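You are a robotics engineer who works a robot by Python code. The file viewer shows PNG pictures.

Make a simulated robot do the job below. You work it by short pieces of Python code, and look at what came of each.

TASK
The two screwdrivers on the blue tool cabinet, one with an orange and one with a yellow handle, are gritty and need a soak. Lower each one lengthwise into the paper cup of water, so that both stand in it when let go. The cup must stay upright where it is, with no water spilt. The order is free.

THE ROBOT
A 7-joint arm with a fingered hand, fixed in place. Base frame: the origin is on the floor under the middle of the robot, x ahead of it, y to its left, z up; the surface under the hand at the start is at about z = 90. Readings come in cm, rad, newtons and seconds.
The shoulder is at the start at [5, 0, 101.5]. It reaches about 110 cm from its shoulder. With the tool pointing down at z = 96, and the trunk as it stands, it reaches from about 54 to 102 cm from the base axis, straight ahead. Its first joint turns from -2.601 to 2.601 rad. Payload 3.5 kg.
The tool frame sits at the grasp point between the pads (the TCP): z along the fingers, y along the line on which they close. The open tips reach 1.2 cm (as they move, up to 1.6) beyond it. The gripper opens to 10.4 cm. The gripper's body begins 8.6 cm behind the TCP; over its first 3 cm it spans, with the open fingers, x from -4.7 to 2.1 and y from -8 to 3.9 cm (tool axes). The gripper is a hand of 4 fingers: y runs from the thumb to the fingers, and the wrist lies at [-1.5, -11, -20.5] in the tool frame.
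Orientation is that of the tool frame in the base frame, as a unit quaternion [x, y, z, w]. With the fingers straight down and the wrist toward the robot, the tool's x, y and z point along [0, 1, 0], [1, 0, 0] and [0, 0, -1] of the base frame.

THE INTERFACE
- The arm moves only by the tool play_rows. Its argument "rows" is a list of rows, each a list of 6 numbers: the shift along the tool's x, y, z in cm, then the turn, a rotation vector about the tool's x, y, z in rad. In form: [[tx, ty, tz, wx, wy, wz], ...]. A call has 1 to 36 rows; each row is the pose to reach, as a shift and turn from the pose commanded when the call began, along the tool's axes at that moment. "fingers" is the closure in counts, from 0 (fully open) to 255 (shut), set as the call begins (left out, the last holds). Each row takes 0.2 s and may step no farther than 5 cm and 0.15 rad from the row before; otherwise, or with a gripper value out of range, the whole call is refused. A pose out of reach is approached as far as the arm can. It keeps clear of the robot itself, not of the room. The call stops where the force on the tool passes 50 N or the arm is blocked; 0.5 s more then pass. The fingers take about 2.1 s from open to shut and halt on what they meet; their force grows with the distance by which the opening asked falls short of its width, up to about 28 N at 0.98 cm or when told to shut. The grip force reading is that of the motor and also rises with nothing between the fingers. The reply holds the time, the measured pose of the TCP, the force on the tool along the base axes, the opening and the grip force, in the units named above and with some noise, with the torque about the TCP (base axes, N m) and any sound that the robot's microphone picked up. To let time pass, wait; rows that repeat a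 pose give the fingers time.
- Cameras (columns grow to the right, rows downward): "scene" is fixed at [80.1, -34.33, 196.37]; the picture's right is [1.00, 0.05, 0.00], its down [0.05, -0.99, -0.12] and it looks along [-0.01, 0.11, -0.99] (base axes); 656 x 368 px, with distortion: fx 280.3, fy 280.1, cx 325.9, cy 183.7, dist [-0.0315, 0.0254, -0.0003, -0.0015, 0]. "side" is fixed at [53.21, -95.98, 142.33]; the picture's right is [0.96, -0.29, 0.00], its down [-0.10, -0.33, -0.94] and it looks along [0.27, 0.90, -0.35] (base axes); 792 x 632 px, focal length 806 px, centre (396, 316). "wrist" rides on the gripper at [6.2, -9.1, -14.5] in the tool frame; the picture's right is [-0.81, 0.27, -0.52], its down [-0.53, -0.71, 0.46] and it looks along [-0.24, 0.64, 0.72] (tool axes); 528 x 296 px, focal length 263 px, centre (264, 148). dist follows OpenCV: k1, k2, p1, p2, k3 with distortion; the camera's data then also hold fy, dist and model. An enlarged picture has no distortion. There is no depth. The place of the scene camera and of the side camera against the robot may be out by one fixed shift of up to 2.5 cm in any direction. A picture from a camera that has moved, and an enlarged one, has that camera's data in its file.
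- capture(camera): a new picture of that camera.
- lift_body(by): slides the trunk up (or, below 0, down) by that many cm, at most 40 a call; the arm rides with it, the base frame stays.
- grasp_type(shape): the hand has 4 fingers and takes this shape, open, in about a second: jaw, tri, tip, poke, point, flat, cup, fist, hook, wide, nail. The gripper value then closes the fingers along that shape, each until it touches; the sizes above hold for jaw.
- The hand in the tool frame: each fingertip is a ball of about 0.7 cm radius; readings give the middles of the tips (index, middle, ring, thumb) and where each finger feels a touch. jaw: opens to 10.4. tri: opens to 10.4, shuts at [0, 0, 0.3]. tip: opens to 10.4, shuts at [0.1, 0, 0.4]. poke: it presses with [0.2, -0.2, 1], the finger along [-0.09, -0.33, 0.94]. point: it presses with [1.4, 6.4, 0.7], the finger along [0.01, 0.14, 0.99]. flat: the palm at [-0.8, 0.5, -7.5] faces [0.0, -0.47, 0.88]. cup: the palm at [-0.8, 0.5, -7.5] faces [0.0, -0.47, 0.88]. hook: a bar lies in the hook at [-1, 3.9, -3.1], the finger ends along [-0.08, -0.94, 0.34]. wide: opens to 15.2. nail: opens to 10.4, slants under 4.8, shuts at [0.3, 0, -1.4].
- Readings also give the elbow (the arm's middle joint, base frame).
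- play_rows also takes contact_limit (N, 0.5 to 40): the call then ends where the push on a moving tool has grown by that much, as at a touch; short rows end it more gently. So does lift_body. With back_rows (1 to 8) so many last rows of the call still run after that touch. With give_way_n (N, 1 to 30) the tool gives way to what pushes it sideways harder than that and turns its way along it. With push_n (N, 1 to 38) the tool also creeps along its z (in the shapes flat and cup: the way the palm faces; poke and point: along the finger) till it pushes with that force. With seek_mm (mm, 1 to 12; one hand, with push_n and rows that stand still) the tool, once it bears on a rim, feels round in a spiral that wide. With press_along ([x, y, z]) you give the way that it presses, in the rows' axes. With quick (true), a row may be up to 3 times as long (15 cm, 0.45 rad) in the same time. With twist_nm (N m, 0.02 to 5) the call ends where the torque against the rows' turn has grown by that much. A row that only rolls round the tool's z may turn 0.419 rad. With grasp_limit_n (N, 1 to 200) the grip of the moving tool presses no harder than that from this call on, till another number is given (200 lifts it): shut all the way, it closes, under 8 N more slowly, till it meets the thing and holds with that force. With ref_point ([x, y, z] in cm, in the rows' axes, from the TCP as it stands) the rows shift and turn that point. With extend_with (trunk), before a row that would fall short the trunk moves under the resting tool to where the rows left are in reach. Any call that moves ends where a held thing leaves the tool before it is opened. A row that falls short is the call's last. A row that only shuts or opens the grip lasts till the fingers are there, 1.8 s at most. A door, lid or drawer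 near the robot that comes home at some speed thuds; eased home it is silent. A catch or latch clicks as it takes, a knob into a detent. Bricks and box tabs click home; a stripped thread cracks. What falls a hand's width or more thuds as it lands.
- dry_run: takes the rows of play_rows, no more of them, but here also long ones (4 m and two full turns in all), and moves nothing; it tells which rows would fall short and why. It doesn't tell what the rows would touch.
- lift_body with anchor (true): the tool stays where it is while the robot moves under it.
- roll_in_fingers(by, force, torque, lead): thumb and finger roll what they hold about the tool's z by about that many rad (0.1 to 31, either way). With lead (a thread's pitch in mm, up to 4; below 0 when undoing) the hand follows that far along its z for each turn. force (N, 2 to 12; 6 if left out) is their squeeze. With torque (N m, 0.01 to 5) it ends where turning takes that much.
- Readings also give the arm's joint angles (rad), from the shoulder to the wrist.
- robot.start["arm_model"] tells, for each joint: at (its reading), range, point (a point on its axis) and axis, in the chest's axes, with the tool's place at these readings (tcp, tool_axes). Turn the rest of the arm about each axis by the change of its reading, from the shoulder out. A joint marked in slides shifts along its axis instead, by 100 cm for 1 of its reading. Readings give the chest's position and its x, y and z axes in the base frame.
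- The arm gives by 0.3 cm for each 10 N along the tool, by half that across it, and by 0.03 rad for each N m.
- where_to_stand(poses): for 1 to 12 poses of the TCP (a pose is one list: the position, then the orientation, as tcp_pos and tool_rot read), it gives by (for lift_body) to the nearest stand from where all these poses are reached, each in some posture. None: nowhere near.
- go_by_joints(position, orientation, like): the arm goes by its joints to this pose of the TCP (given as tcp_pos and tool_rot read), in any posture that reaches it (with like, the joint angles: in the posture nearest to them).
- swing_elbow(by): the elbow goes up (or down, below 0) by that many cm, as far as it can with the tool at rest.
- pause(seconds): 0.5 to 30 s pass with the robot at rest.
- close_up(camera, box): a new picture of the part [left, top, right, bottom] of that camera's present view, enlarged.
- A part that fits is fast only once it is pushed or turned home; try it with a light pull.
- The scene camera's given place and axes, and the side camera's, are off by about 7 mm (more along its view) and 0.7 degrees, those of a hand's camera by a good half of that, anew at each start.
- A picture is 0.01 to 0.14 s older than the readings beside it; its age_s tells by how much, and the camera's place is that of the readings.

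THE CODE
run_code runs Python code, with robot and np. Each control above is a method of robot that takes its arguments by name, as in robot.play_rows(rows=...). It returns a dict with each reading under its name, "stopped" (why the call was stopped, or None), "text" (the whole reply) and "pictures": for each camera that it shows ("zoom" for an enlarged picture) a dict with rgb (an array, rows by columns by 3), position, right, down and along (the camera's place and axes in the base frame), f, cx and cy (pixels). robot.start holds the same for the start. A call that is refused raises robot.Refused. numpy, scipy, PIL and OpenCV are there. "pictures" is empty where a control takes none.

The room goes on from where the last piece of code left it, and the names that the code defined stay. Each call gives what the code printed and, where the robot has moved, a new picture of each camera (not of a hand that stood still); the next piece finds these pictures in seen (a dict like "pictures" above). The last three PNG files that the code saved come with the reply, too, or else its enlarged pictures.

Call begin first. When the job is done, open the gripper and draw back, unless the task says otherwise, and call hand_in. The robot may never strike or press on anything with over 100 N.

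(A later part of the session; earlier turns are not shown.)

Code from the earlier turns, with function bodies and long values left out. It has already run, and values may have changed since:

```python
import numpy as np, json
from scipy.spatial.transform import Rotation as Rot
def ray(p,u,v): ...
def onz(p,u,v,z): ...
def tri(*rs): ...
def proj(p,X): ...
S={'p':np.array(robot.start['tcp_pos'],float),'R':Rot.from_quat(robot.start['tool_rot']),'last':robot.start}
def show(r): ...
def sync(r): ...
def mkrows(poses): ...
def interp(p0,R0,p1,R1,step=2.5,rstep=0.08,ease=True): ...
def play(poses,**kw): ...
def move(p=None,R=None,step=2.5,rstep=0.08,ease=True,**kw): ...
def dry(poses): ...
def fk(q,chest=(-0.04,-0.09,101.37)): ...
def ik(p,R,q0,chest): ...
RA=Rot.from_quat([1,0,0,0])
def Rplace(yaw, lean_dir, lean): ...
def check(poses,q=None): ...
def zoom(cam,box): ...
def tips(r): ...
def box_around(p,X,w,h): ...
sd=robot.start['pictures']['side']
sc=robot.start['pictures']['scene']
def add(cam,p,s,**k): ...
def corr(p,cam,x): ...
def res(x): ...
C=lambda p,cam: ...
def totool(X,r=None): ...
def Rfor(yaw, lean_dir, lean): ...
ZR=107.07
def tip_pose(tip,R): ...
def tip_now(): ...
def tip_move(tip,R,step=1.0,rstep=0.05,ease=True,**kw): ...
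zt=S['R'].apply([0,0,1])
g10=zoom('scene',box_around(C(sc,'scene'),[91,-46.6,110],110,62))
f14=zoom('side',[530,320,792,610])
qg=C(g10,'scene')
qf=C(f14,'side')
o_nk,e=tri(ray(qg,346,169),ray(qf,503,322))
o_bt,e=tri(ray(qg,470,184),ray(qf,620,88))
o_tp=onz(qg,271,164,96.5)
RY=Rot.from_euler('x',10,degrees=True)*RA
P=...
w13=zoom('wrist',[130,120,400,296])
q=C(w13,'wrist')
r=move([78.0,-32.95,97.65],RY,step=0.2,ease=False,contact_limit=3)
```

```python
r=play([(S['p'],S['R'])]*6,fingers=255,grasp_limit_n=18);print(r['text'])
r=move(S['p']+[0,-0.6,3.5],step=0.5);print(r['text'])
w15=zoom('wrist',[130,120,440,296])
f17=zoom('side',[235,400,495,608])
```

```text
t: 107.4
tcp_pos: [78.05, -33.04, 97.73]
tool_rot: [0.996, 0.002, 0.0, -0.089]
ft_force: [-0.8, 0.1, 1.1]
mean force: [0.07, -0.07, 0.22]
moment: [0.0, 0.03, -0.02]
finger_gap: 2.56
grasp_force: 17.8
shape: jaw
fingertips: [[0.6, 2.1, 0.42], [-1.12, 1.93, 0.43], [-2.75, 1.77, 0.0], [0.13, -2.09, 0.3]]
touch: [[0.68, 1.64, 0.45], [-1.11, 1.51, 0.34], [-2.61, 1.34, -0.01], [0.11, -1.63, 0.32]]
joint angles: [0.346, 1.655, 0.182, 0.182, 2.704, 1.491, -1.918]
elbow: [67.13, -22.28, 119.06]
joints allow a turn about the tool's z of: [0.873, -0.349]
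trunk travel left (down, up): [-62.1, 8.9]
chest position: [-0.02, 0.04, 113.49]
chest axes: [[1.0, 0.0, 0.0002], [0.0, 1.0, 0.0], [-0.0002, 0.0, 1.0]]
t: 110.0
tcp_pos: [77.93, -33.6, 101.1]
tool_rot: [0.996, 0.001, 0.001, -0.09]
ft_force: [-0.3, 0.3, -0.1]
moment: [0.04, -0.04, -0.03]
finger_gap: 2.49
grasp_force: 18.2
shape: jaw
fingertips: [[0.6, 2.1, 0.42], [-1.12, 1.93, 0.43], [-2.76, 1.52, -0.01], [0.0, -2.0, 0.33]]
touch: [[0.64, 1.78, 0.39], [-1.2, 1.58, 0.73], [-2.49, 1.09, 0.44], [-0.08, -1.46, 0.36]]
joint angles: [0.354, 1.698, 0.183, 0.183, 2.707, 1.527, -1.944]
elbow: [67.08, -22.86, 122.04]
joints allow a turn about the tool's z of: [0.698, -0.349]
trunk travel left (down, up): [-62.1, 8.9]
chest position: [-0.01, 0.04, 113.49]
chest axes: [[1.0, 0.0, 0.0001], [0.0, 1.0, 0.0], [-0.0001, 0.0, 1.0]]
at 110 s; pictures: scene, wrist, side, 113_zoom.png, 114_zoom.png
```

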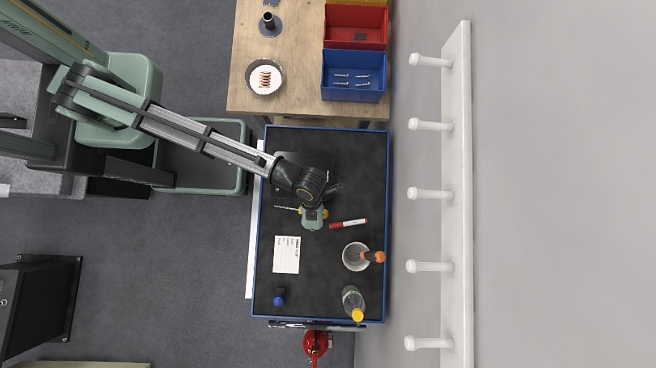

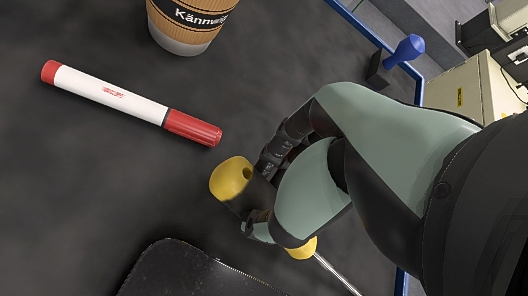

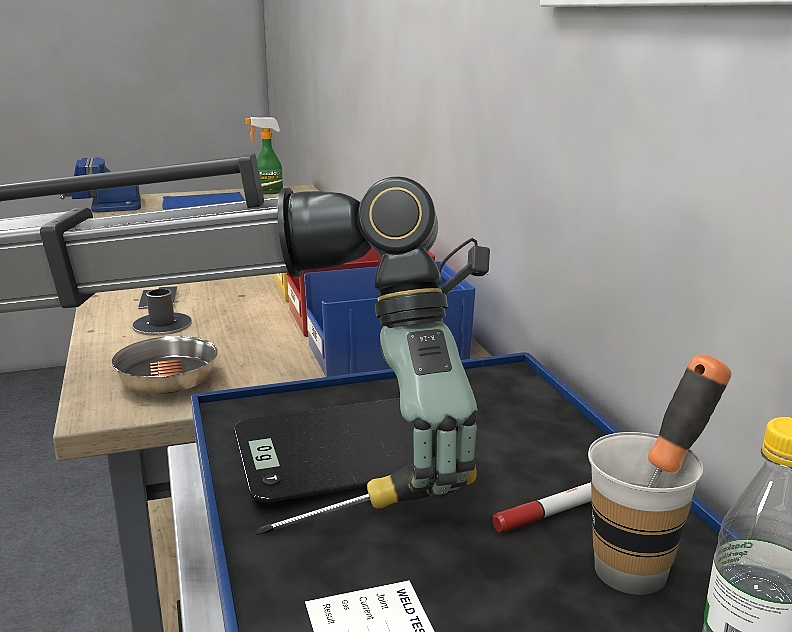

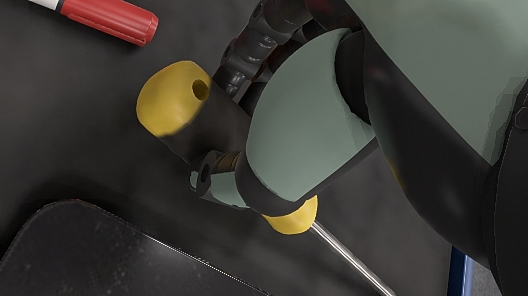

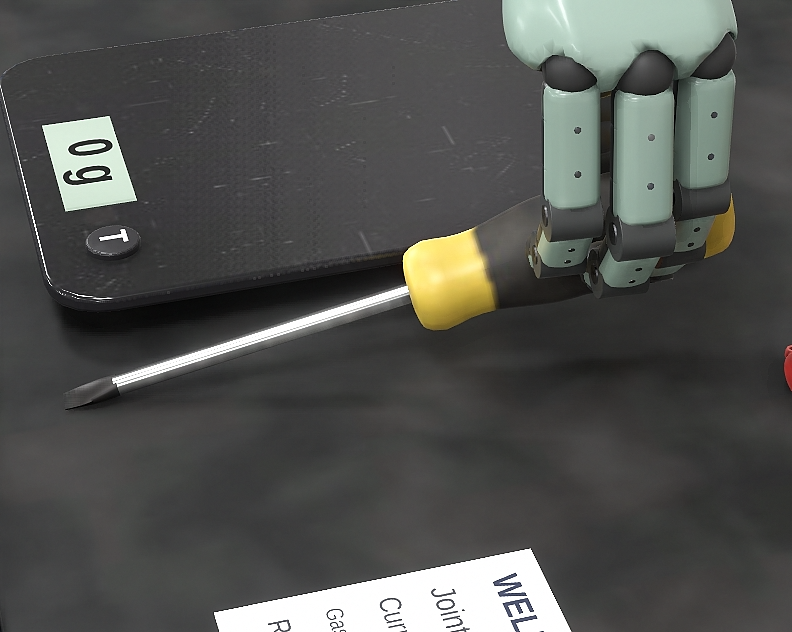

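```python
r=move([77.9,-34.5,100.2],RY,step=0.3,ease=False,contact_limit=5);show(r)
r=move([77.9,-34.5,97.75],RY,step=0.2,ease=False,contact_limit=5);show(r);print(r['fingertips'],r.get('touch'))
for fcount in (195,180,160,140):
    r=play([(S['p'],S['R'])]*3,fingers=fcount);print(fcount,r['finger_gap'],r['grasp_force'],r.get('touch'))
r=move(S['p']+[0,0,5],step=0.7);show(r)
r=move([72,-43,108],RA,step=1.5);show(r)
g11=zoom('scene',[258,190,340,236])
f18=zoom('side',[235,420,495,628])
```

```text
{'stopped': None, 't': 111.4, 'tcp_pos': [77.96, -34.4, 100.28], 'tool_rot': [0.996, 0.001, 0.0, -0.089], 'ft_force': [-0.8, 0.3, 0.1], 'moment': [-0.02, 0.04, -0.06], 'finger_gap': 2.48, 'grasp_force': 18.5, 'joint angles': [0.365, 1.686, 0.185, 0.185, 2.709, 1.513, -1.95]}
STOP/short stopped in row 12: the force on the tool changed by as much as was asked; the commanded pose now lies on the row's line, as far along as the tool got 0.61
t: 114.4
tcp_pos: [77.89, -34.55, 98.36]
tool_rot: [0.996, 0.001, -0.001, -0.089]
ft_force: [0.8, 0.6, 2.1]
moment: [0.02, 0.1, -0.08]
finger_gap: 2.59
grasp_force: 17.8
shape: jaw
fingertips: [[0.73, 2.16, 0.51], [-1.06, 1.86, 0.28], [-2.74, 1.51, -0.02], [0.18, -2.08, 0.27]]
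touch: [[0.7, 1.73, 0.29], [-1.02, 1.54, 0.42], [-2.61, 1.02, 0.29], [0.07, -1.57, 0.28]]
joint angles: [0.365, 1.663, 0.185, 0.185, 2.707, 1.494, -1.941]
elbow: [67.27, -23.61, 119.8]
joints allow a turn about the tool's z of: [0.873, -0.349]
trunk travel left (down, up): [-62.1, 8.9]
chest position: [-0.03, 0.05, 113.49]
chest axes: [[1.0, 0.0, 0.0002], [0.0, 1.0, -0.0001], [-0.0002, 0.0001, 1.0]]
stopped in row 12: the force on the tool changed by as much as was asked; the commanded pose now lies on the row's line, as far along as the tool got
{'stopped': "stopped in row 12: the force on the tool changed by as much as was asked; the commanded pose now lies on the row's line, as far along as the tool got", 't': 114.4, 'tcp_pos': [77.89, -34.55, 98.36], 'tool_rot': [0.996, 0.001, -0.001, -0.089], 'ft_force': [0.8, 0.6, 2.1], 'moment': [0.02, 0.1, -0.08], 'finger_gap': 2.59, 'grasp_force': 17.8, 'joint angles': [0.365, 1.663, 0.185, 0.185, 2.707, 1.494, -1.941]}
[[0.73, 2.16, 0.51], [-1.06, 1.86, 0.28], [-2.74, 1.51, -0.02], [0.18, -2.08, 0.27]] [[0.7, 1.73, 0.29], [-1.02, 1.54, 0.42], [-2.61, 1.02, 0.29], [0.07, -1.57, 0.28]]
195 2.71 8.5 [[0.59, 1.52, 0.3], [-1.01, 1.48, 0.4], [-2.62, 1.13, 0.34], [-0.04, -1.61, 0.24]]
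180 2.88 0.1 [None, None, None, [-0.02, -1.69, 0.44]]
160 3.99 0.2 None
140 4.73 0.1 None
{'stopped': None, 't': 121.1, 'tcp_pos': [78.02, -34.53, 103.48], 'tool_rot': [0.996, 0.001, 0.001, -0.089], 'ft_force': [-1.0, -0.5, -0.3], 'moment': [0.02, -0.01, 0.0], 'finger_gap': 4.73, 'grasp_force': 0.1, 'joint angles': [0.365, 1.726, 0.187, 0.187, 2.709, 1.548, -1.967]}
{'stopped': None, 't': 123.7, 'tcp_pos': [72.06, -42.98, 108.11], 'tool_rot': [1.0, 0.003, 0.003, 0.0], 'ft_force': [1.0, 0.7, 0.0], 'moment': [0.03, 0.0, 0.03], 'finger_gap': 4.73, 'grasp_force': 0.0, 'joint angles': [0.456, 1.775, 0.173, 0.173, 2.573, 1.47, -2.059]}
at 124 s; pictures: scene, wrist, side, 124_zoom.png, 125_zoom.png
```

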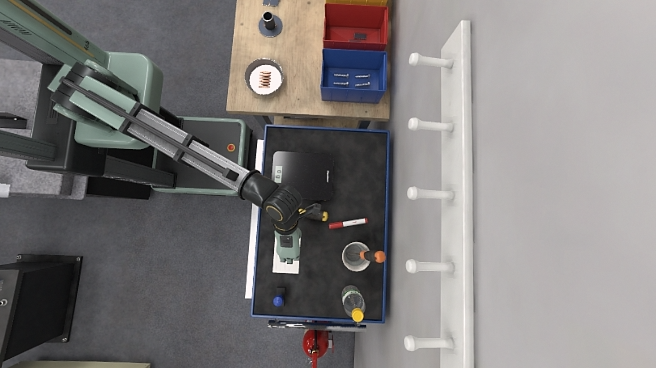

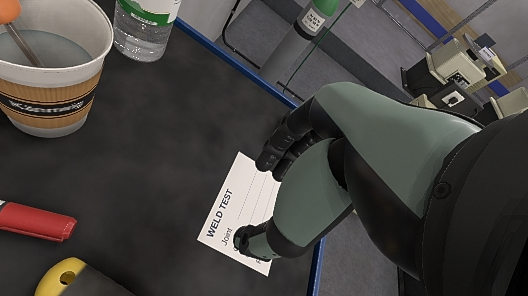

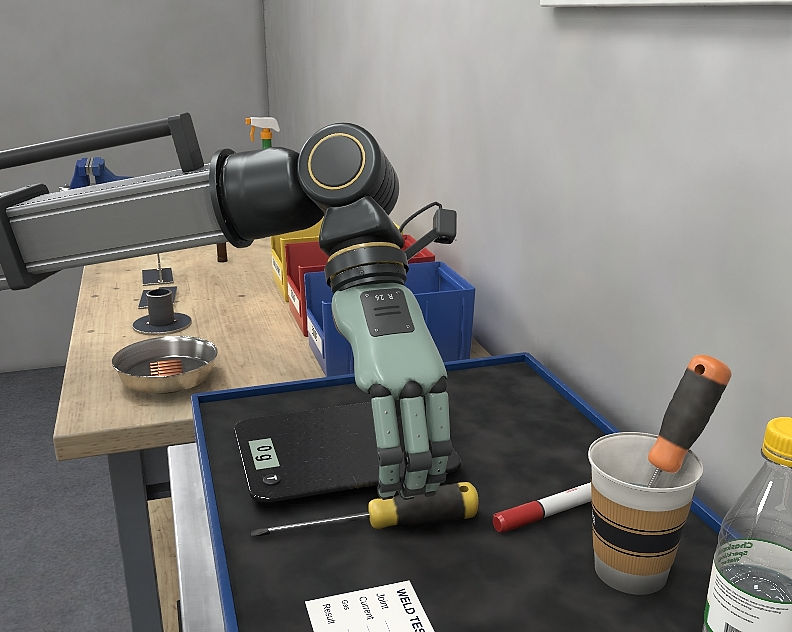

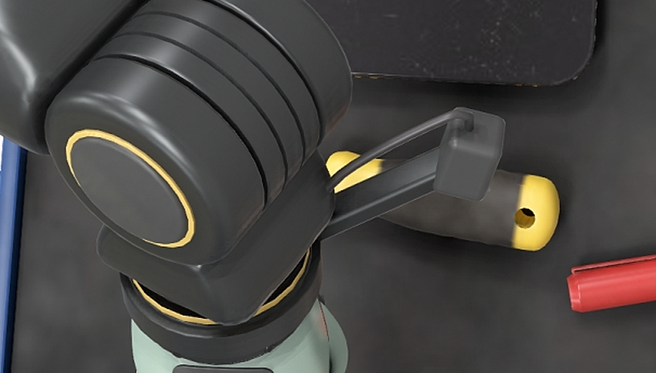

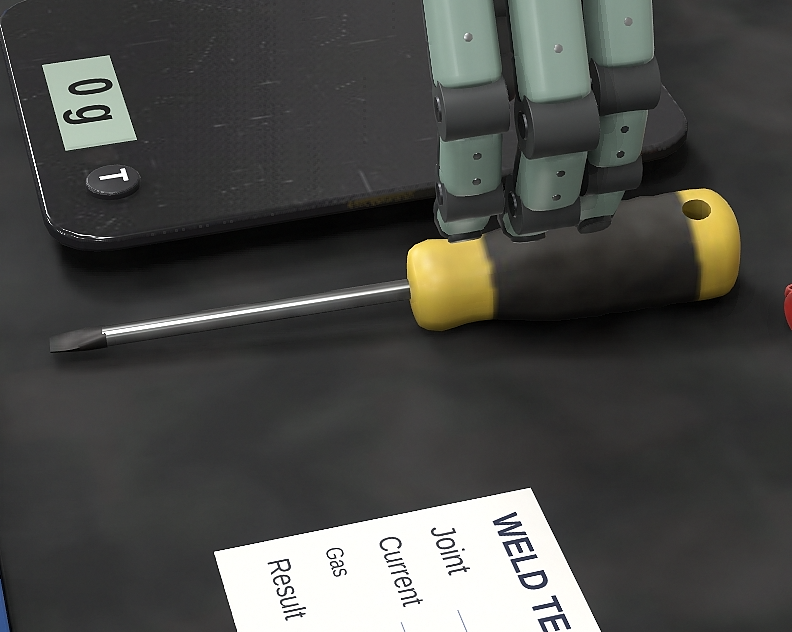

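```python
qg=C(g11,'scene');qf=C(f18,'side')
ytp=onz(qf,51,345,96.5);yend=onz(qg,560,215,97.7);print(ytp,yend,np.linalg.norm(yend-ytp))
print('hole',tri(ray(qg,525,217),ray(qf,697,208)),'neck',onz(qf,410,291,97.15),'sides',onz(qg,525,173,97.7),onz(qg,514,248,97.7))
u=(yend-ytp);u[2]=0;u/=np.linalg.norm(u);yawY=np.degrees(np.arctan2(u[1],u[0]));print(yawY)
G=yend-4.3*u;print(G)
RY2=Rot.from_euler('z',yawY,degrees=True)*RA
r=move([G[0],G[1],104],RY2,step=1.2,fingers=140)
r=move([G[0],G[1],100.8],RY2,step=0.5,contact_limit=3.5);show(r);print(tips(r))
w16=zoom('wrist',[130,120,400,296])
f19=zoom('side',[340,430,520,574])
```

```text
[ 60.24 -32.51  96.5 ] [ 81.69 -34.83  97.7 ] 21.60701856210261
hole (array([ 80.19, -34.99,  99.01]), [0.01, 0.01]) neck [ 71.13 -33.99  97.15] sides [ 80.07 -33.07  97.7 ] [ 79.75 -36.36  97.7 ]
-6.179888478235809
[ 77.42 -34.37  97.7 ]
{'stopped': None, 't': 129.0, 'tcp_pos': [77.52, -34.33, 100.83], 'tool_rot': [0.999, -0.053, 0.003, 0.002], 'ft_force': [-0.5, -0.6, -0.5], 'moment': [0.0, 0.0, -0.04], 'finger_gap': 4.73, 'grasp_force': 0.0, 'joint angles': [0.311, 1.674, 0.18, 0.18, 2.51, 1.527, -1.792]}
[[ 77.82 -37.32 100.43]
 [ 76.11 -37.31 100.43]
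 [ 74.43 -37.15 100.82]
 [ 77.89 -31.25 100.53]]
at 129 s; pictures: scene, wrist, side, 129_zoom.png, 130_zoom.png
```

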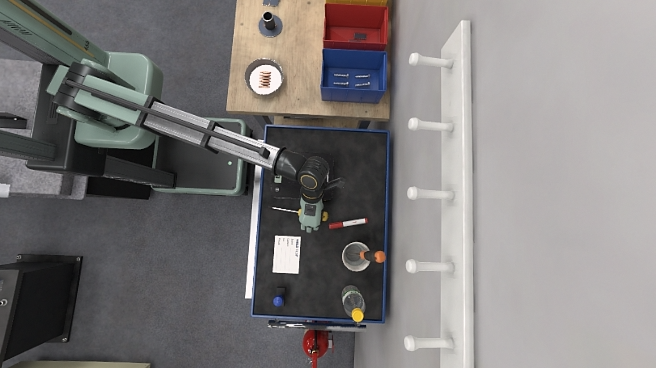

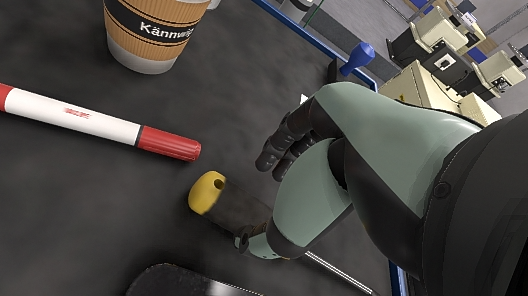

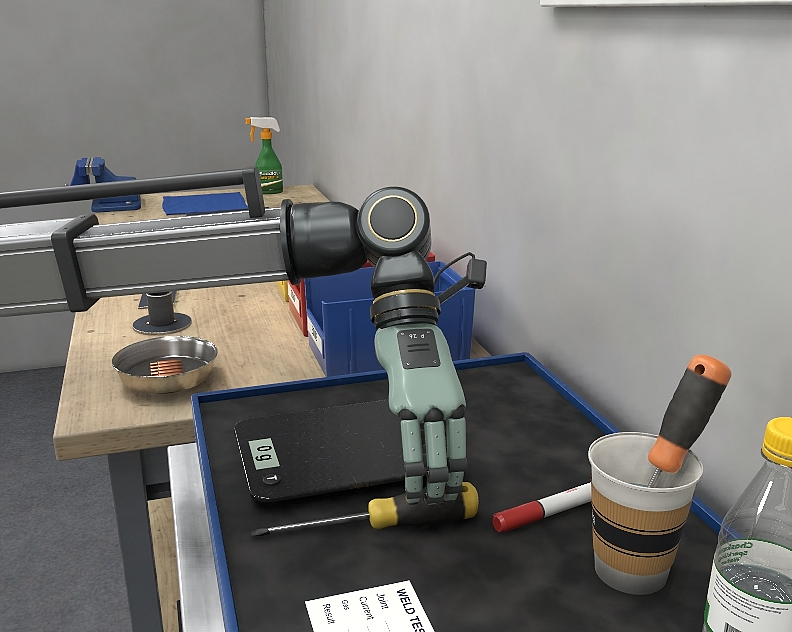

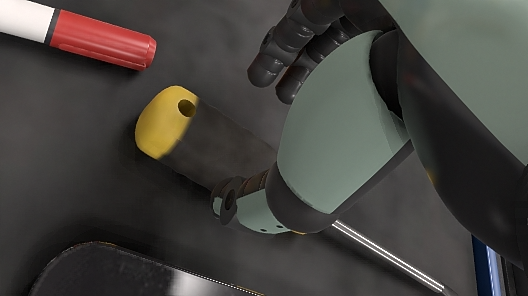

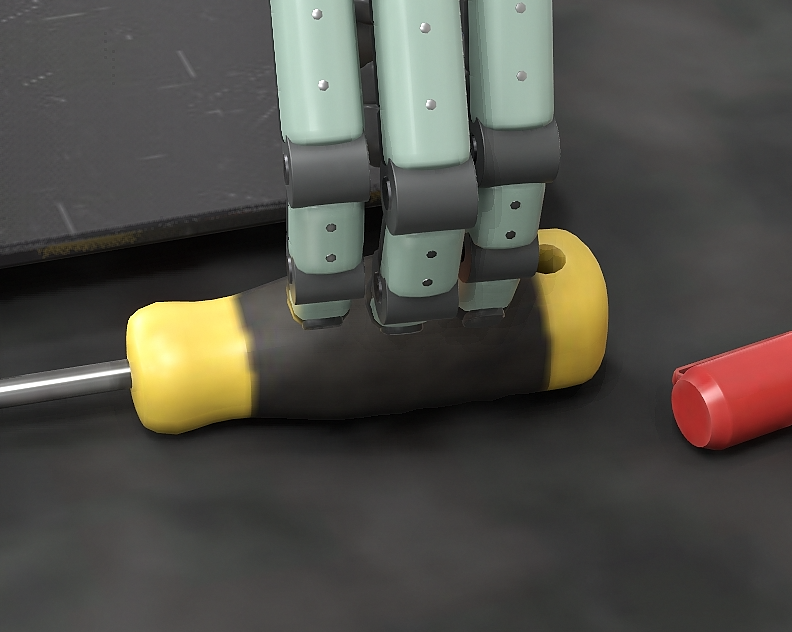

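```python
r=move([G[0]-0.05,G[1],97.35],RY2,step=0.25,ease=False,contact_limit=3.5);show(r);print(tips(r))
r=play([(S['p'],S['R'])]*6,fingers=255,grasp_limit_n=24);print(r['finger_gap'],r['grasp_force'],r['fingertips'],r.get('touch'))
r=move(S['p']+[0,0,5],step=0.5);show(r);print(r['fingertips'],r.get('touch'))
w17=zoom('wrist',[130,120,440,296])
f20=zoom('side',[235,400,495,608])
```

```text
{'stopped': None, 't': 132.2, 'tcp_pos': [77.18, -34.51, 97.56], 'tool_rot': [0.999, -0.053, 0.002, 0.002], 'ft_force': [-0.3, 0.6, 0.1], 'moment': [-0.01, 0.01, -0.02], 'finger_gap': 4.73, 'grasp_force': 0.1, 'joint angles': [0.312, 1.63, 0.178, 0.178, 2.508, 1.491, -1.766]}
[[ 77.48 -37.5   97.16]
 [ 75.77 -37.49  97.17]
 [ 74.09 -37.33  97.56]
 [ 77.55 -31.43  97.26]]
2.2 24.6 [[0.68, 1.83, 0.34], [-1.16, 1.82, 0.41], [-2.78, 1.64, 0.02], [0.09, -2.32, 0.31]] [[0.74, 1.38, 0.4], [-1.21, 1.31, 0.26], [-2.76, 1.13, -0.09], [0.12, -1.81, 0.29]]
{'stopped': None, 't': 137.9, 'tcp_pos': [77.46, -34.28, 102.32], 'tool_rot': [0.999, -0.053, 0.003, 0.001], 'ft_force': [0.0, -0.1, 0.4], 'moment': [0.03, -0.04, 0.0], 'finger_gap': 2.2, 'grasp_force': 23.8, 'joint angles': [0.311, 1.693, 0.182, 0.182, 2.51, 1.541, -1.803]}
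[[0.48, 1.79, 0.41], [-1.16, 1.82, 0.41], [-2.69, 1.56, 0.05], [0.09, -2.32, 0.31]] [[0.58, 1.42, 0.38], [-1.11, 1.37, 0.36], [-2.62, 1.08, 0.06], [0.08, -1.76, 0.27]]
at 138 s; pictures: scene, wrist, side, 135_zoom.png, 136_zoom.png
```

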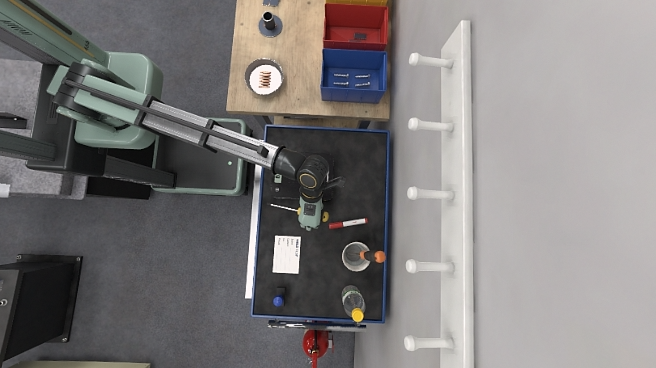

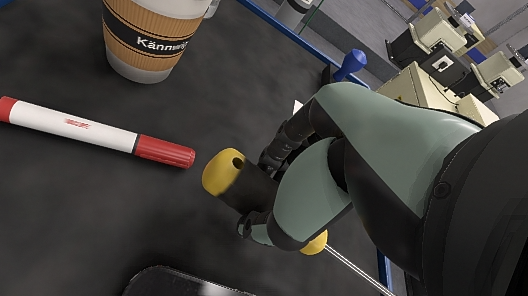

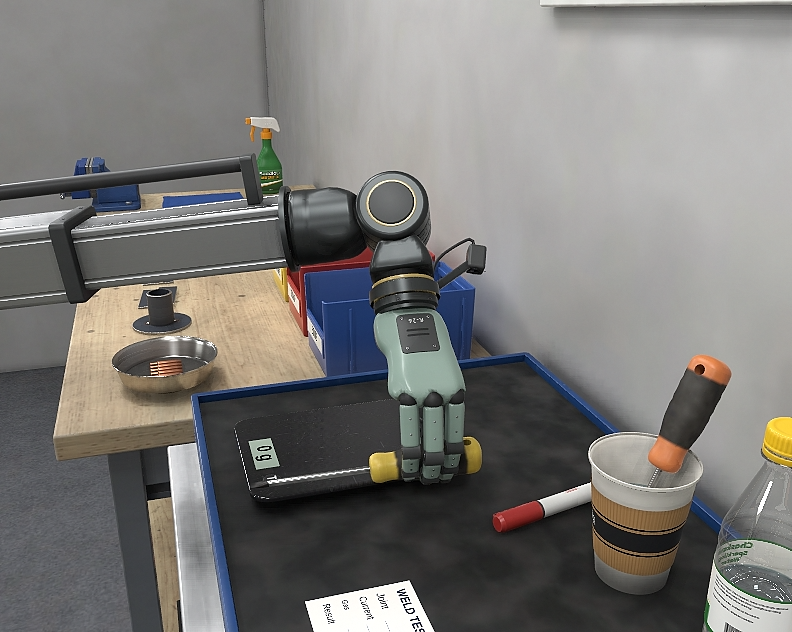

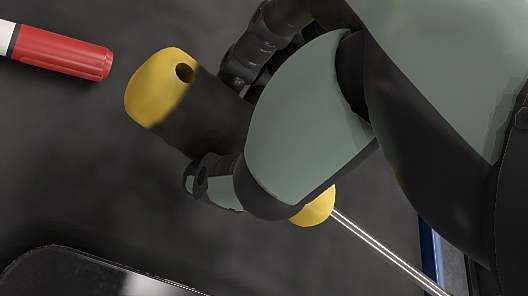

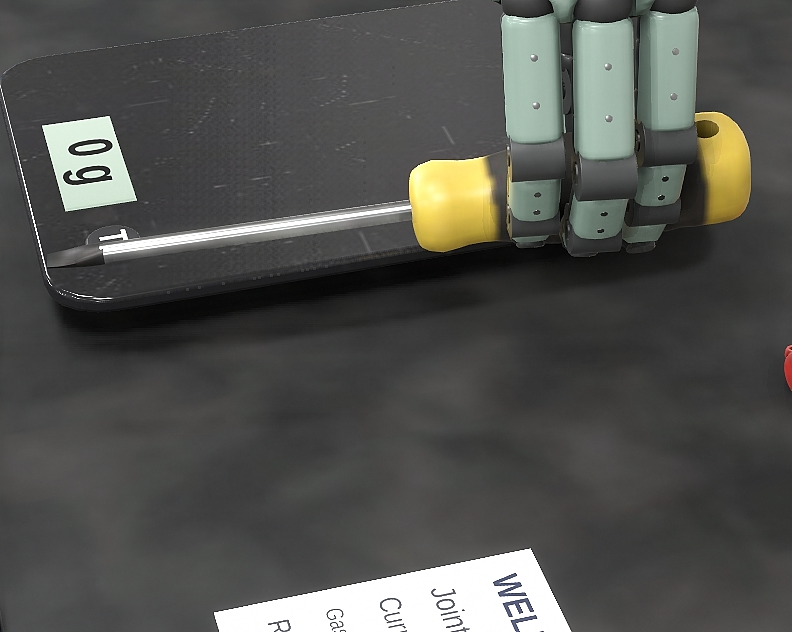

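```python
r=move([76,-39,117],step=1.2);show(r)
g12=zoom('scene',box_around(C(sc,'scene'),[69,-39,116],110,62))
f21=zoom('side',box_around(C(sd,'side'),[69,-39,116],300,240))
w18=zoom('wrist',[130,120,440,296])
```

```text
{'stopped': None, 't': 141.8, 'tcp_pos': [75.93, -38.92, 117.21], 'tool_rot': [0.999, -0.053, -0.001, 0.002], 'ft_force': [-0.2, 0.3, -0.9], 'moment': [-0.04, -0.07, 0.0], 'finger_gap': 2.2, 'grasp_force': 24.1, 'joint angles': [0.374, 1.878, 0.199, 0.199, 2.517, 1.658, -1.965]}
at 142 s; pictures: scene, wrist, side, 139_zoom.png, 140_zoom.png, 141_zoom.png
```

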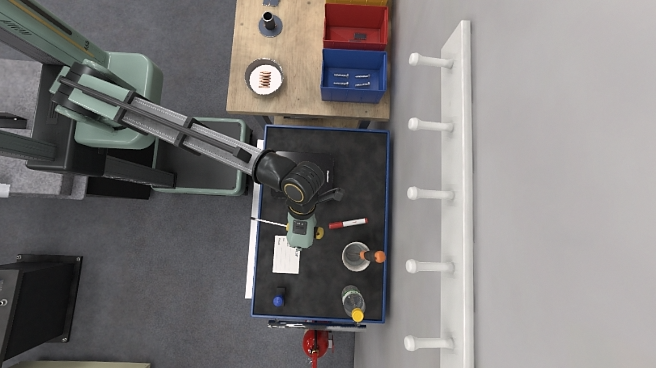

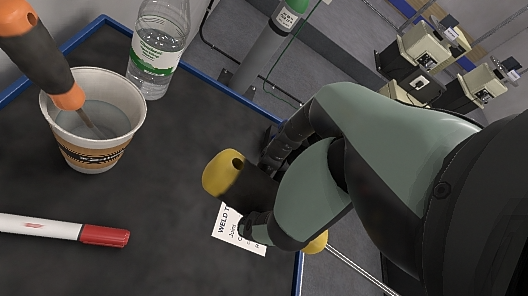

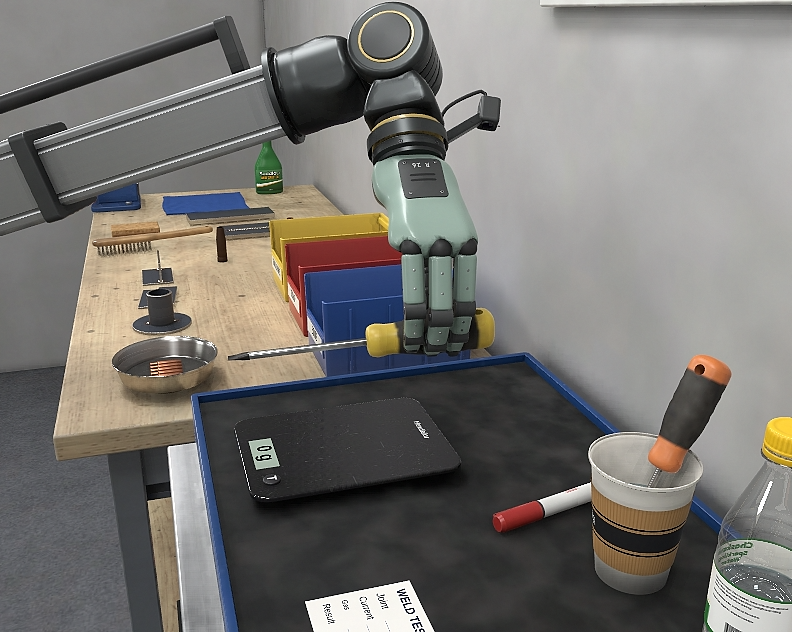

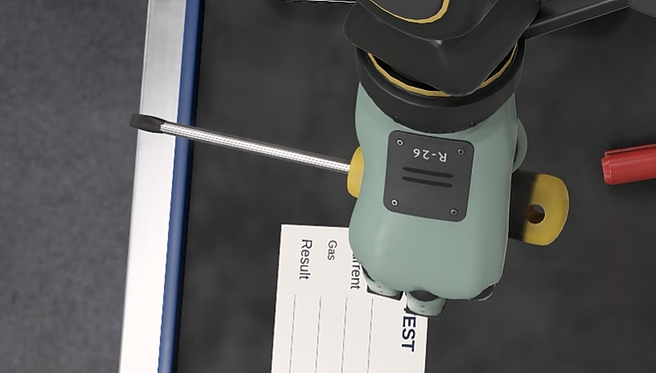

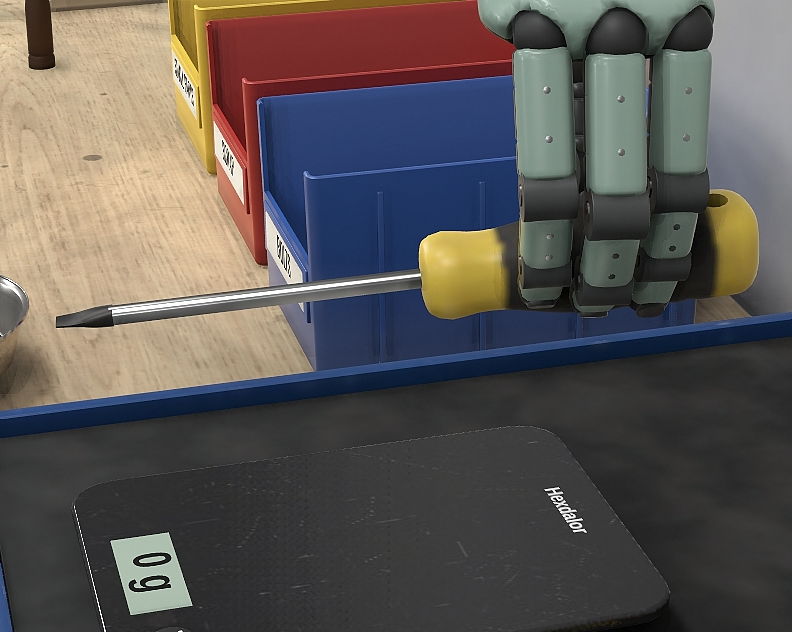

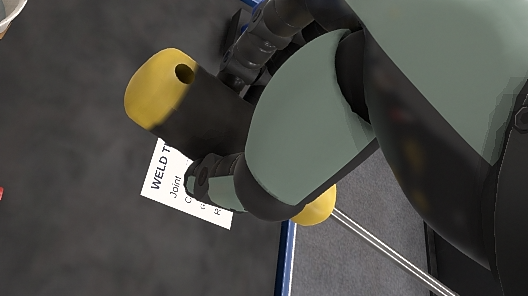

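```python
tp,e=tri(ray(C(g12,'scene'),131,120),ray(C(f21,'side'),56,322));print(tp,e,totool(tp))
nk,e=tri(ray(C(g12,'scene'),349,168),ray(C(f21,'side'),421,278));print(nk,e,totool(nk))
tipT=totool(tp);axT=totool(nk)-tipT;axT/=np.linalg.norm(axT);print(axT,tipT+21.5*axT)
az=np.radians(12);dY=np.array([np.cos(az),np.sin(az)]);lY=np.array([dY[1],-dY[0]])
CUP=np.array([91.1,-46.85])
tY=CUP+1.45*dY+1.15*lY;print(tY)
YAW=-40
Ra=Rfor(YAW,192,0);Rb=Rfor(YAW,192,14);Rc=Rfor(YAW,192,21)
P=interp(S['p'],S['R'],np.array([76,-40,124.]),S['R'],1.5)+interp(np.array([76,-40,124.]),S['R'],np.array([79,-46,129.]),Ra,1.5,0.07)
check(P);print('tip zmin',min((p+R.apply(tipT))[2] for p,R in P),len(P))
fin=[tip_pose([*(tY-3.4*dY),110],Rb),tip_pose([*tY,96.4],Rb),tip_pose([*tY,96.4],Rc)]
check(P+interp(*P[-1],*fin[0])+interp(*fin[0],*fin[1])+interp(*fin[1],*fin[2]));print([p for p,R in fin])
r=play(P);show(r);print(tip_now())
g13=zoom('scene',box_around(C(sc,'scene'),[83,-44,122],110,62))
f22=zoom('side',box_around(C(sd,'side'),[79,-46,122],400,330))
w19=zoom('wrist',[130,120,440,296])
```

```text
[ 59.23 -36.16 115.93] [0.05, 0.05] [-16.9   -0.99   1.31]
[ 70.01 -37.93 116.72] [0.03, 0.03] [-5.99 -0.36  0.5 ]
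[ 1.    0.06 -0.07] [ 4.51  0.24 -0.28]
[ 92.76 -47.67]
qmin [ 0.36  1.78  0.15  0.15  1.73  1.01 -2.02] qmax [ 0.39  1.96  0.21  0.21  2.52  1.72 -0.36] maxstep [0.   0.01 0.   0.   0.05 0.04 0.08] wrist zmin 128.38565496959043
tip zmin 111.69059883883519 37
qmin [ 0.34  1.53  0.15  0.15  1.56  0.98 -2.02] qmax [0.39 1.96 0.21 0.21 2.52 1.72 0.32] maxstep [0.01 0.03 0.01 0.01 0.05 0.04 0.1 ] wrist zmin 110.21826152272226
[array([ 85.36, -49.21, 126.46]), array([ 88.69, -48.5 , 112.86]), array([ 86.76, -48.91, 112.24])]
{'stopped': None, 't': 150.8, 'tcp_pos': [79.01, -45.95, 129.01], 'tool_rot': [0.694, -0.234, 0.633, 0.25], 'ft_force': [0.1, -0.1, -0.3], 'moment': [-0.02, -0.03, 0.0], 'finger_gap': 2.19, 'grasp_force': 23.6, 'joint angles': [0.358, 1.782, 0.157, 0.157, 1.74, 1.011, -0.354]}
[ 79.14 -45.9  112.03]
at 151 s; pictures: scene, wrist, side, 145_zoom.png, 146_zoom.png, 147_zoom.png
```

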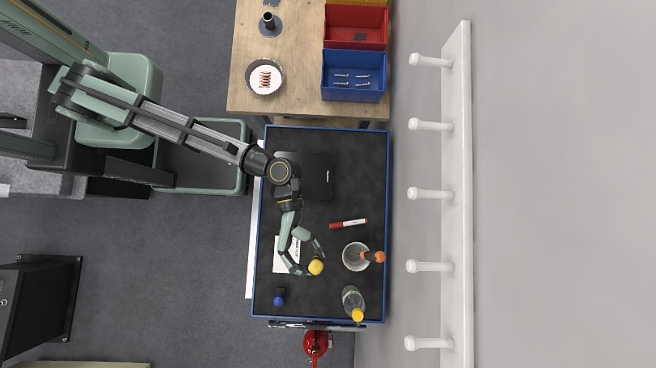

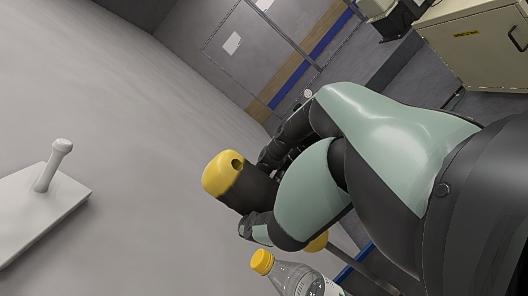

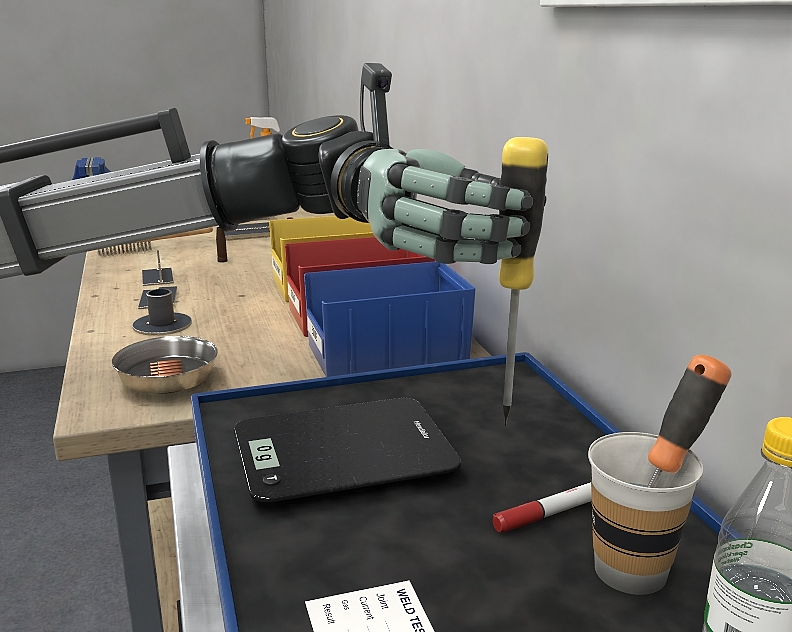

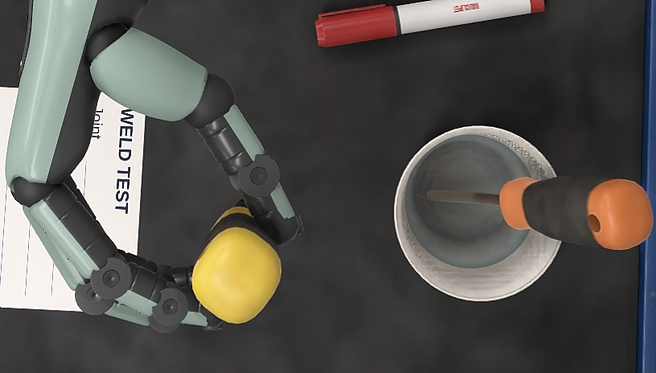

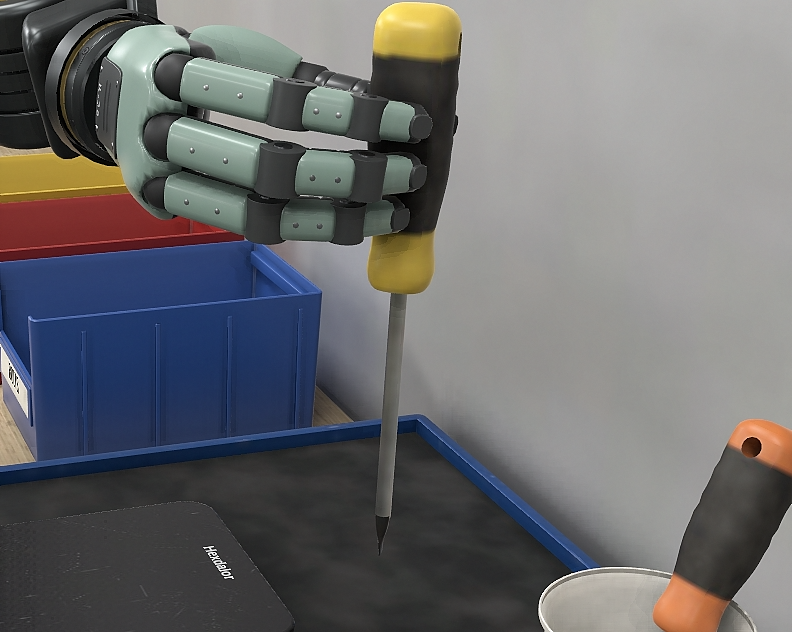

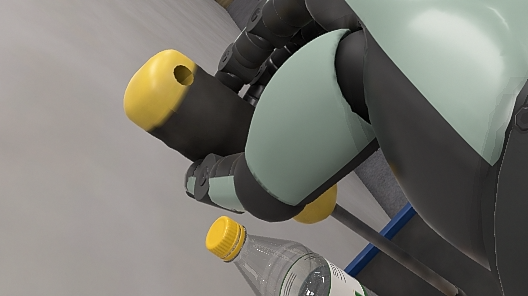

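```python
k=np.tan(np.radians(14))
def line(z): return [*(tY-(z-96.45)*k*dY),z]
r=tip_move(line(111.5),Rb,step=1.0,rstep=0.04)
r=tip_move(line(108),Rb,step=0.5);show(r);print(tip_now())
g14=zoom('scene',box_around(C(sc,'scene'),[89,-47.5,114],100,56))
f23=zoom('side',[470,170,792,520])
print(proj(C(f23,'side'),tip_now()),proj(C(g14,'scene'),tip_now()))
```

```text
{'stopped': None, 't': 156.4, 'tcp_pos': [85.91, -49.06, 124.65], 'tool_rot': [0.621, -0.278, 0.704, 0.204], 'ft_force': [0.9, 0.0, -0.8], 'moment': [0.01, -0.05, -0.01], 'finger_gap': 2.1, 'grasp_force': 24.1, 'joint angles': [0.361, 1.695, 0.19, 0.19, 1.681, 0.99, -0.009]}
[ 89.99 -48.17 108.19]
[523.57 521.33] [340.87 181.73]
at 156 s; pictures: scene, wrist, side, 151_zoom.png, 152_zoom.png
```

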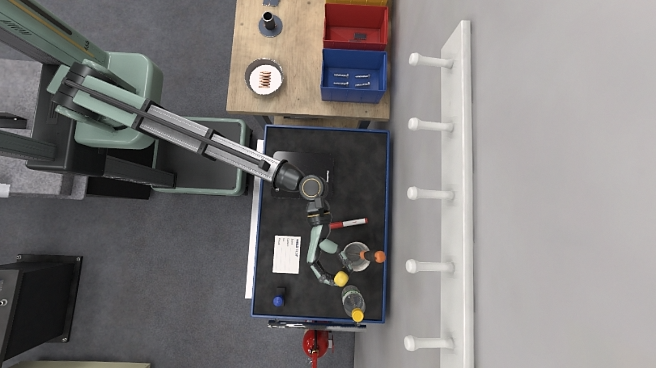

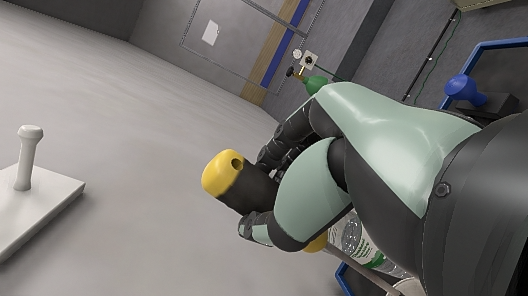

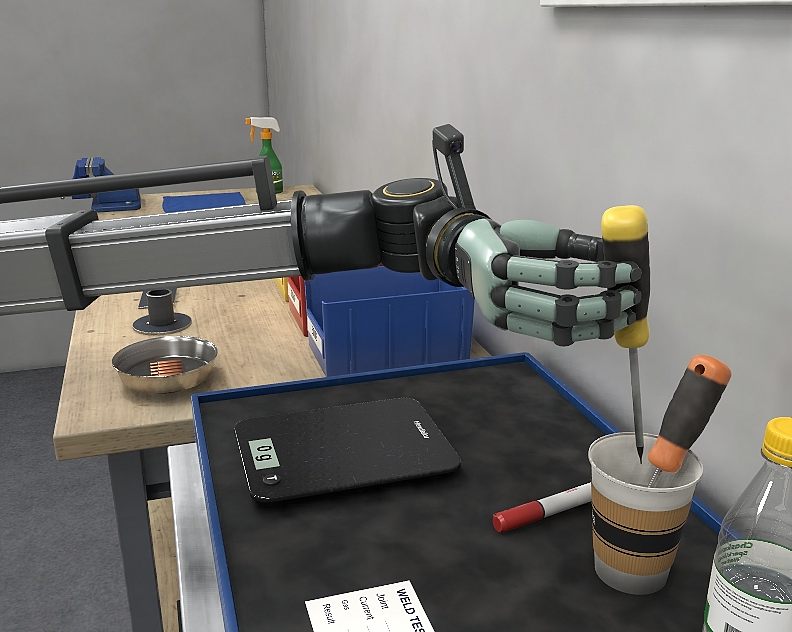

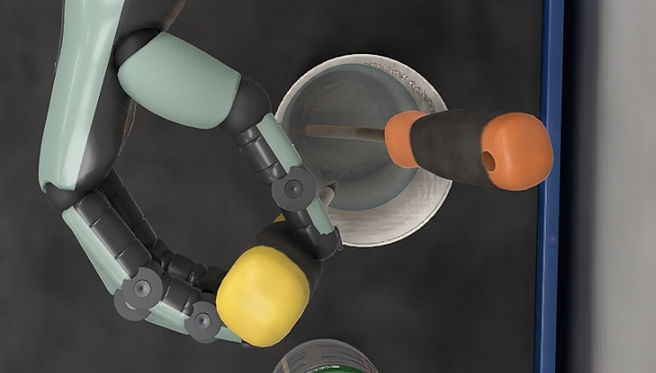

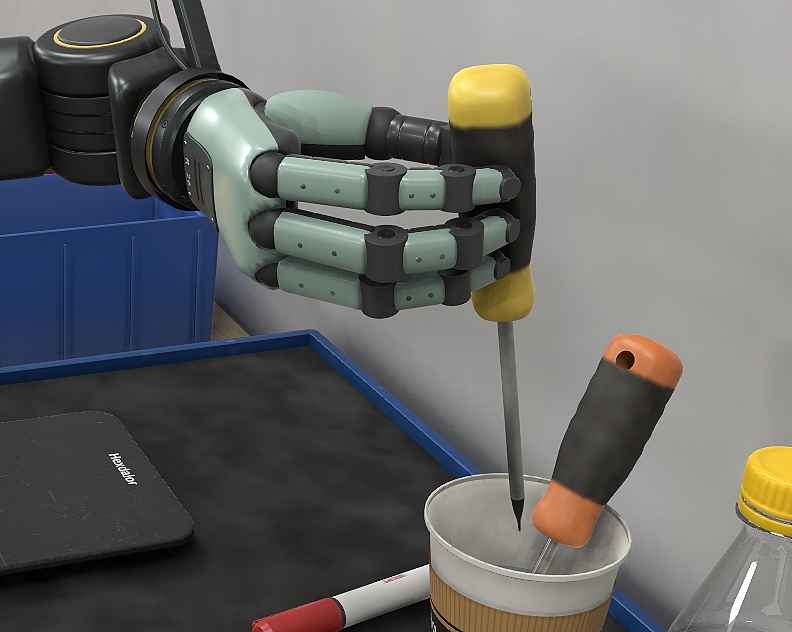

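```python
tp,e=tri(ray(C(g14,'scene'),334,184),ray(C(f23,'side'),520,531));print(tp,e,totool(tp))
bt,e=tri(ray(C(g14,'scene'),260,299),ray(C(f23,'side'),489,72));print(bt,e,totool(bt),np.linalg.norm(bt-tp))
tipT=totool(tp);axT=totool(bt)-tipT;axT/=np.linalg.norm(axT);print(axT)
Rb=Rfor(YAW,192,14)
r=tip_move(line(107.5),Rb,step=0.3,rstep=0.02)
r=tip_move(line(100.0),Rb,step=0.35,contact_limit=2.5);show(r);print(tip_now())
g15=zoom('scene',box_around(C(sc,'scene'),[90,-47.5,110],100,56))
f24=zoom('side',[490,270,792,600])
w20=zoom('wrist',[240,170,464,296])
```

```text
[ 89.72 -48.35 107.85] [0.02, 0.02] [-17.19  -0.63   1.19]
[ 85.16 -49.15 129.05] [0.02, 0.02] [ 4.46 -0.06 -0.18] 21.69523223453524
[ 1.    0.03 -0.06]
{'stopped': None, 't': 163.7, 'tcp_pos': [87.72, -48.85, 116.81], 'tool_rot': [0.613, -0.284, 0.711, 0.192], 'ft_force': [-0.3, 0.5, -1.1], 'moment': [-0.01, 0.03, -0.01], 'finger_gap': 2.1, 'grasp_force': 24.2, 'joint angles': [0.351, 1.593, 0.195, 0.195, 1.625, 0.984, 0.138]}
[ 92.01 -47.83 100.14]
at 164 s; pictures: scene, wrist, side, 156_zoom.png, 157_zoom.png, 158_zoom.png
```

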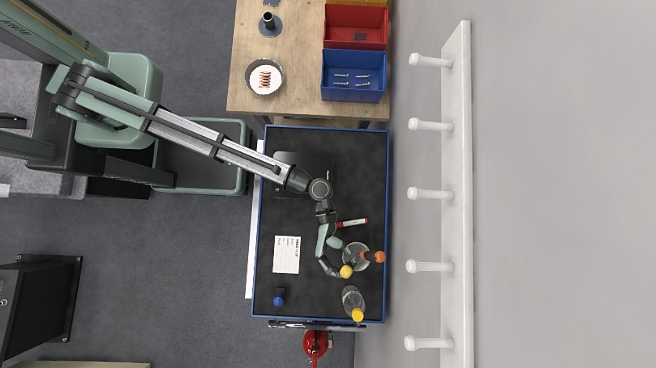

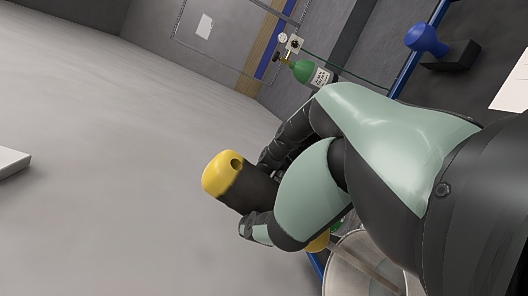

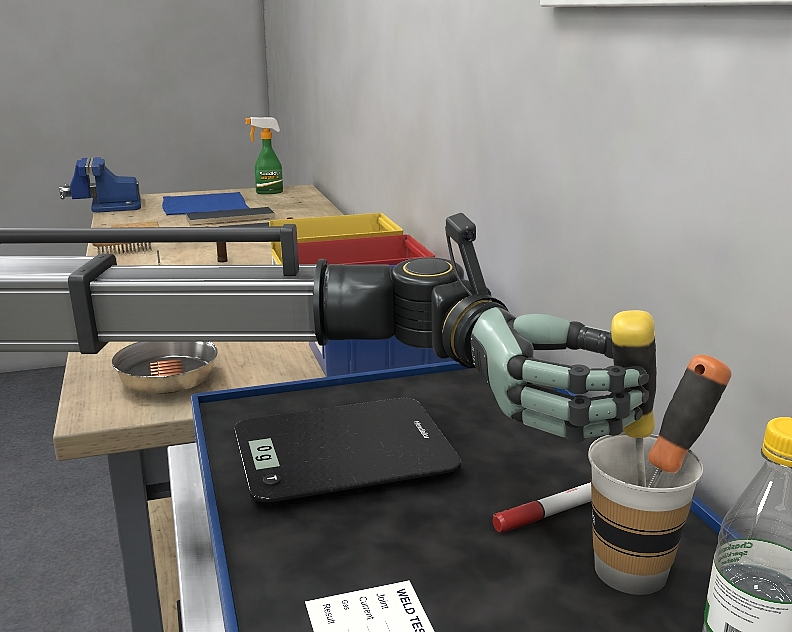

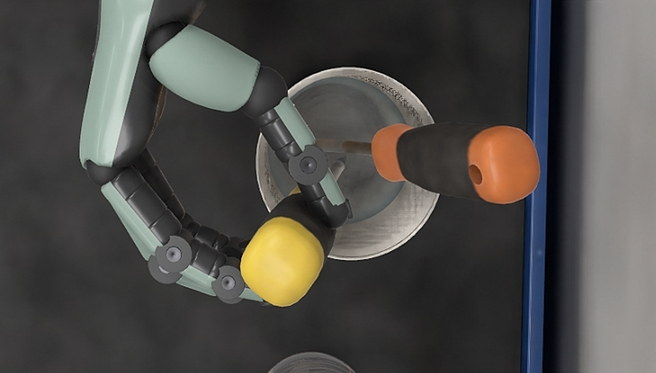

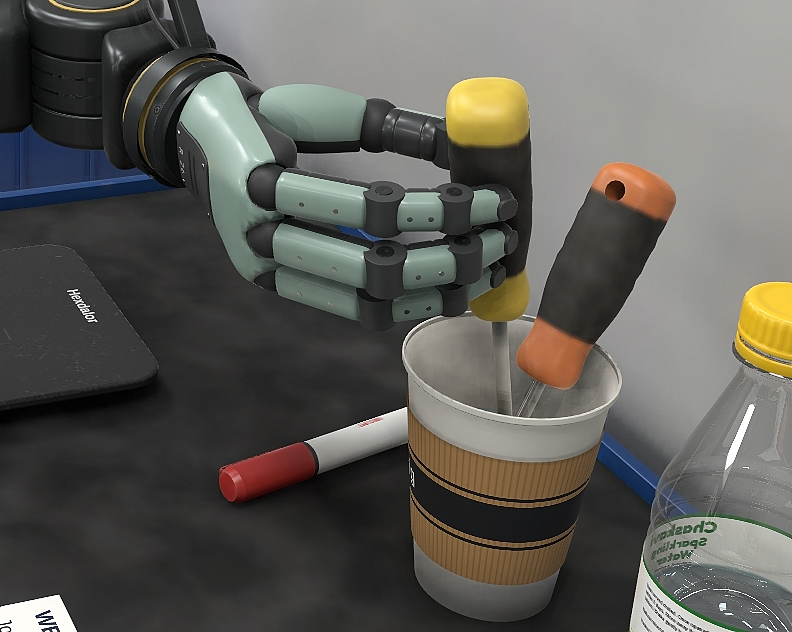

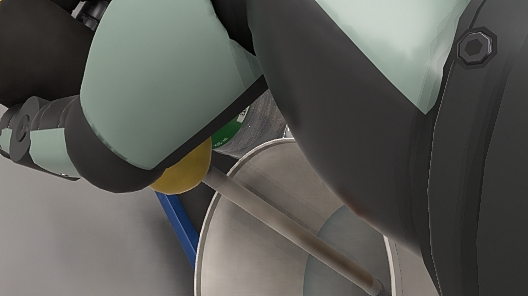

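```python
Rb2=Rfor(YAW,192,15)
r=tip_move(line(97.6),Rb2,step=0.2,rstep=0.01,ease=False,contact_limit=2.5);show(r);print(tip_now())
r=robot.pause(seconds=1.0);print(r['text'].split('\n')[4])
r=tip_move([*tY,95.9],Rb2,step=0.08,ease=False,contact_limit=1.8);print(tip_now())
r=robot.pause(seconds=1.0);S['last']=r;print(r['text'].split('\n')[4],tip_now())
g16=zoom('scene',box_around(C(sc,'scene'),[90,-47.5,110],100,56))
f25=zoom('side',[530,320,792,600])
w21=zoom('wrist',[240,170,464,296])
```

```text
{'stopped': None, 't': 166.8, 'tcp_pos': [88.07, -48.69, 114.46], 'tool_rot': [0.607, -0.285, 0.717, 0.19], 'ft_force': [0.0, 0.0, 0.7], 'moment': [0.03, 0.02, 0.02], 'finger_gap': 2.18, 'grasp_force': 23.9, 'joint angles': [0.347, 1.562, 0.195, 0.195, 1.599, 0.984, 0.195]}
[ 92.65 -47.7   97.87]
mean force: [-0.13, -0.28, -0.81]
STOP/short stopped in row 22: the force on the tool changed by as much as was asked; the commanded pose now lies on the row's line, as far along as the tool got 0.41
t: 172.6
tcp_pos: [88.2, -48.68, 112.91]
tool_rot: [0.608, -0.286, 0.716, 0.189]
ft_force: [1.0, -0.8, -0.3]
moment: [-0.01, 0.04, -0.02]
finger_gap: 2.18
grasp_force: 23.8
shape: jaw
fingertips: [[0.6, 1.88, 0.37], [-1.16, 1.82, 0.41], [-2.79, 1.64, 0.02], [-0.01, -2.29, 0.28]]
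touch: [[0.65, 1.48, 0.47], [-0.99, 1.43, 0.24], [-2.69, 1.15, -0.06], [0.01, -1.79, 0.29]]
joint angles: [0.347, 1.543, 0.197, 0.197, 1.587, 0.984, 0.216]
elbow: [70.13, -23.54, 111.52]
joints allow a turn about the tool's z of: [1.396, -4.363]
trunk travel left (down, up): [-62.1, 8.9]
chest position: [-0.01, 0.03, 113.49]
chest axes: [[1.0, 0.0, 0.0001], [0.0, 1.0, 0.0001], [-0.0001, -0.0001, 1.0]]
stopped in row 22: the force on the tool changed by as much as was asked; the commanded pose now lies on the row's line, as far along as the tool got
[ 92.75 -47.63  96.31]
mean force: [-0.16, 0.09, -0.35] [ 92.79 -47.69  96.33]
at 174 s; pictures: scene, wrist, side, 164_zoom.png, 165_zoom.png, 166_zoom.png
```

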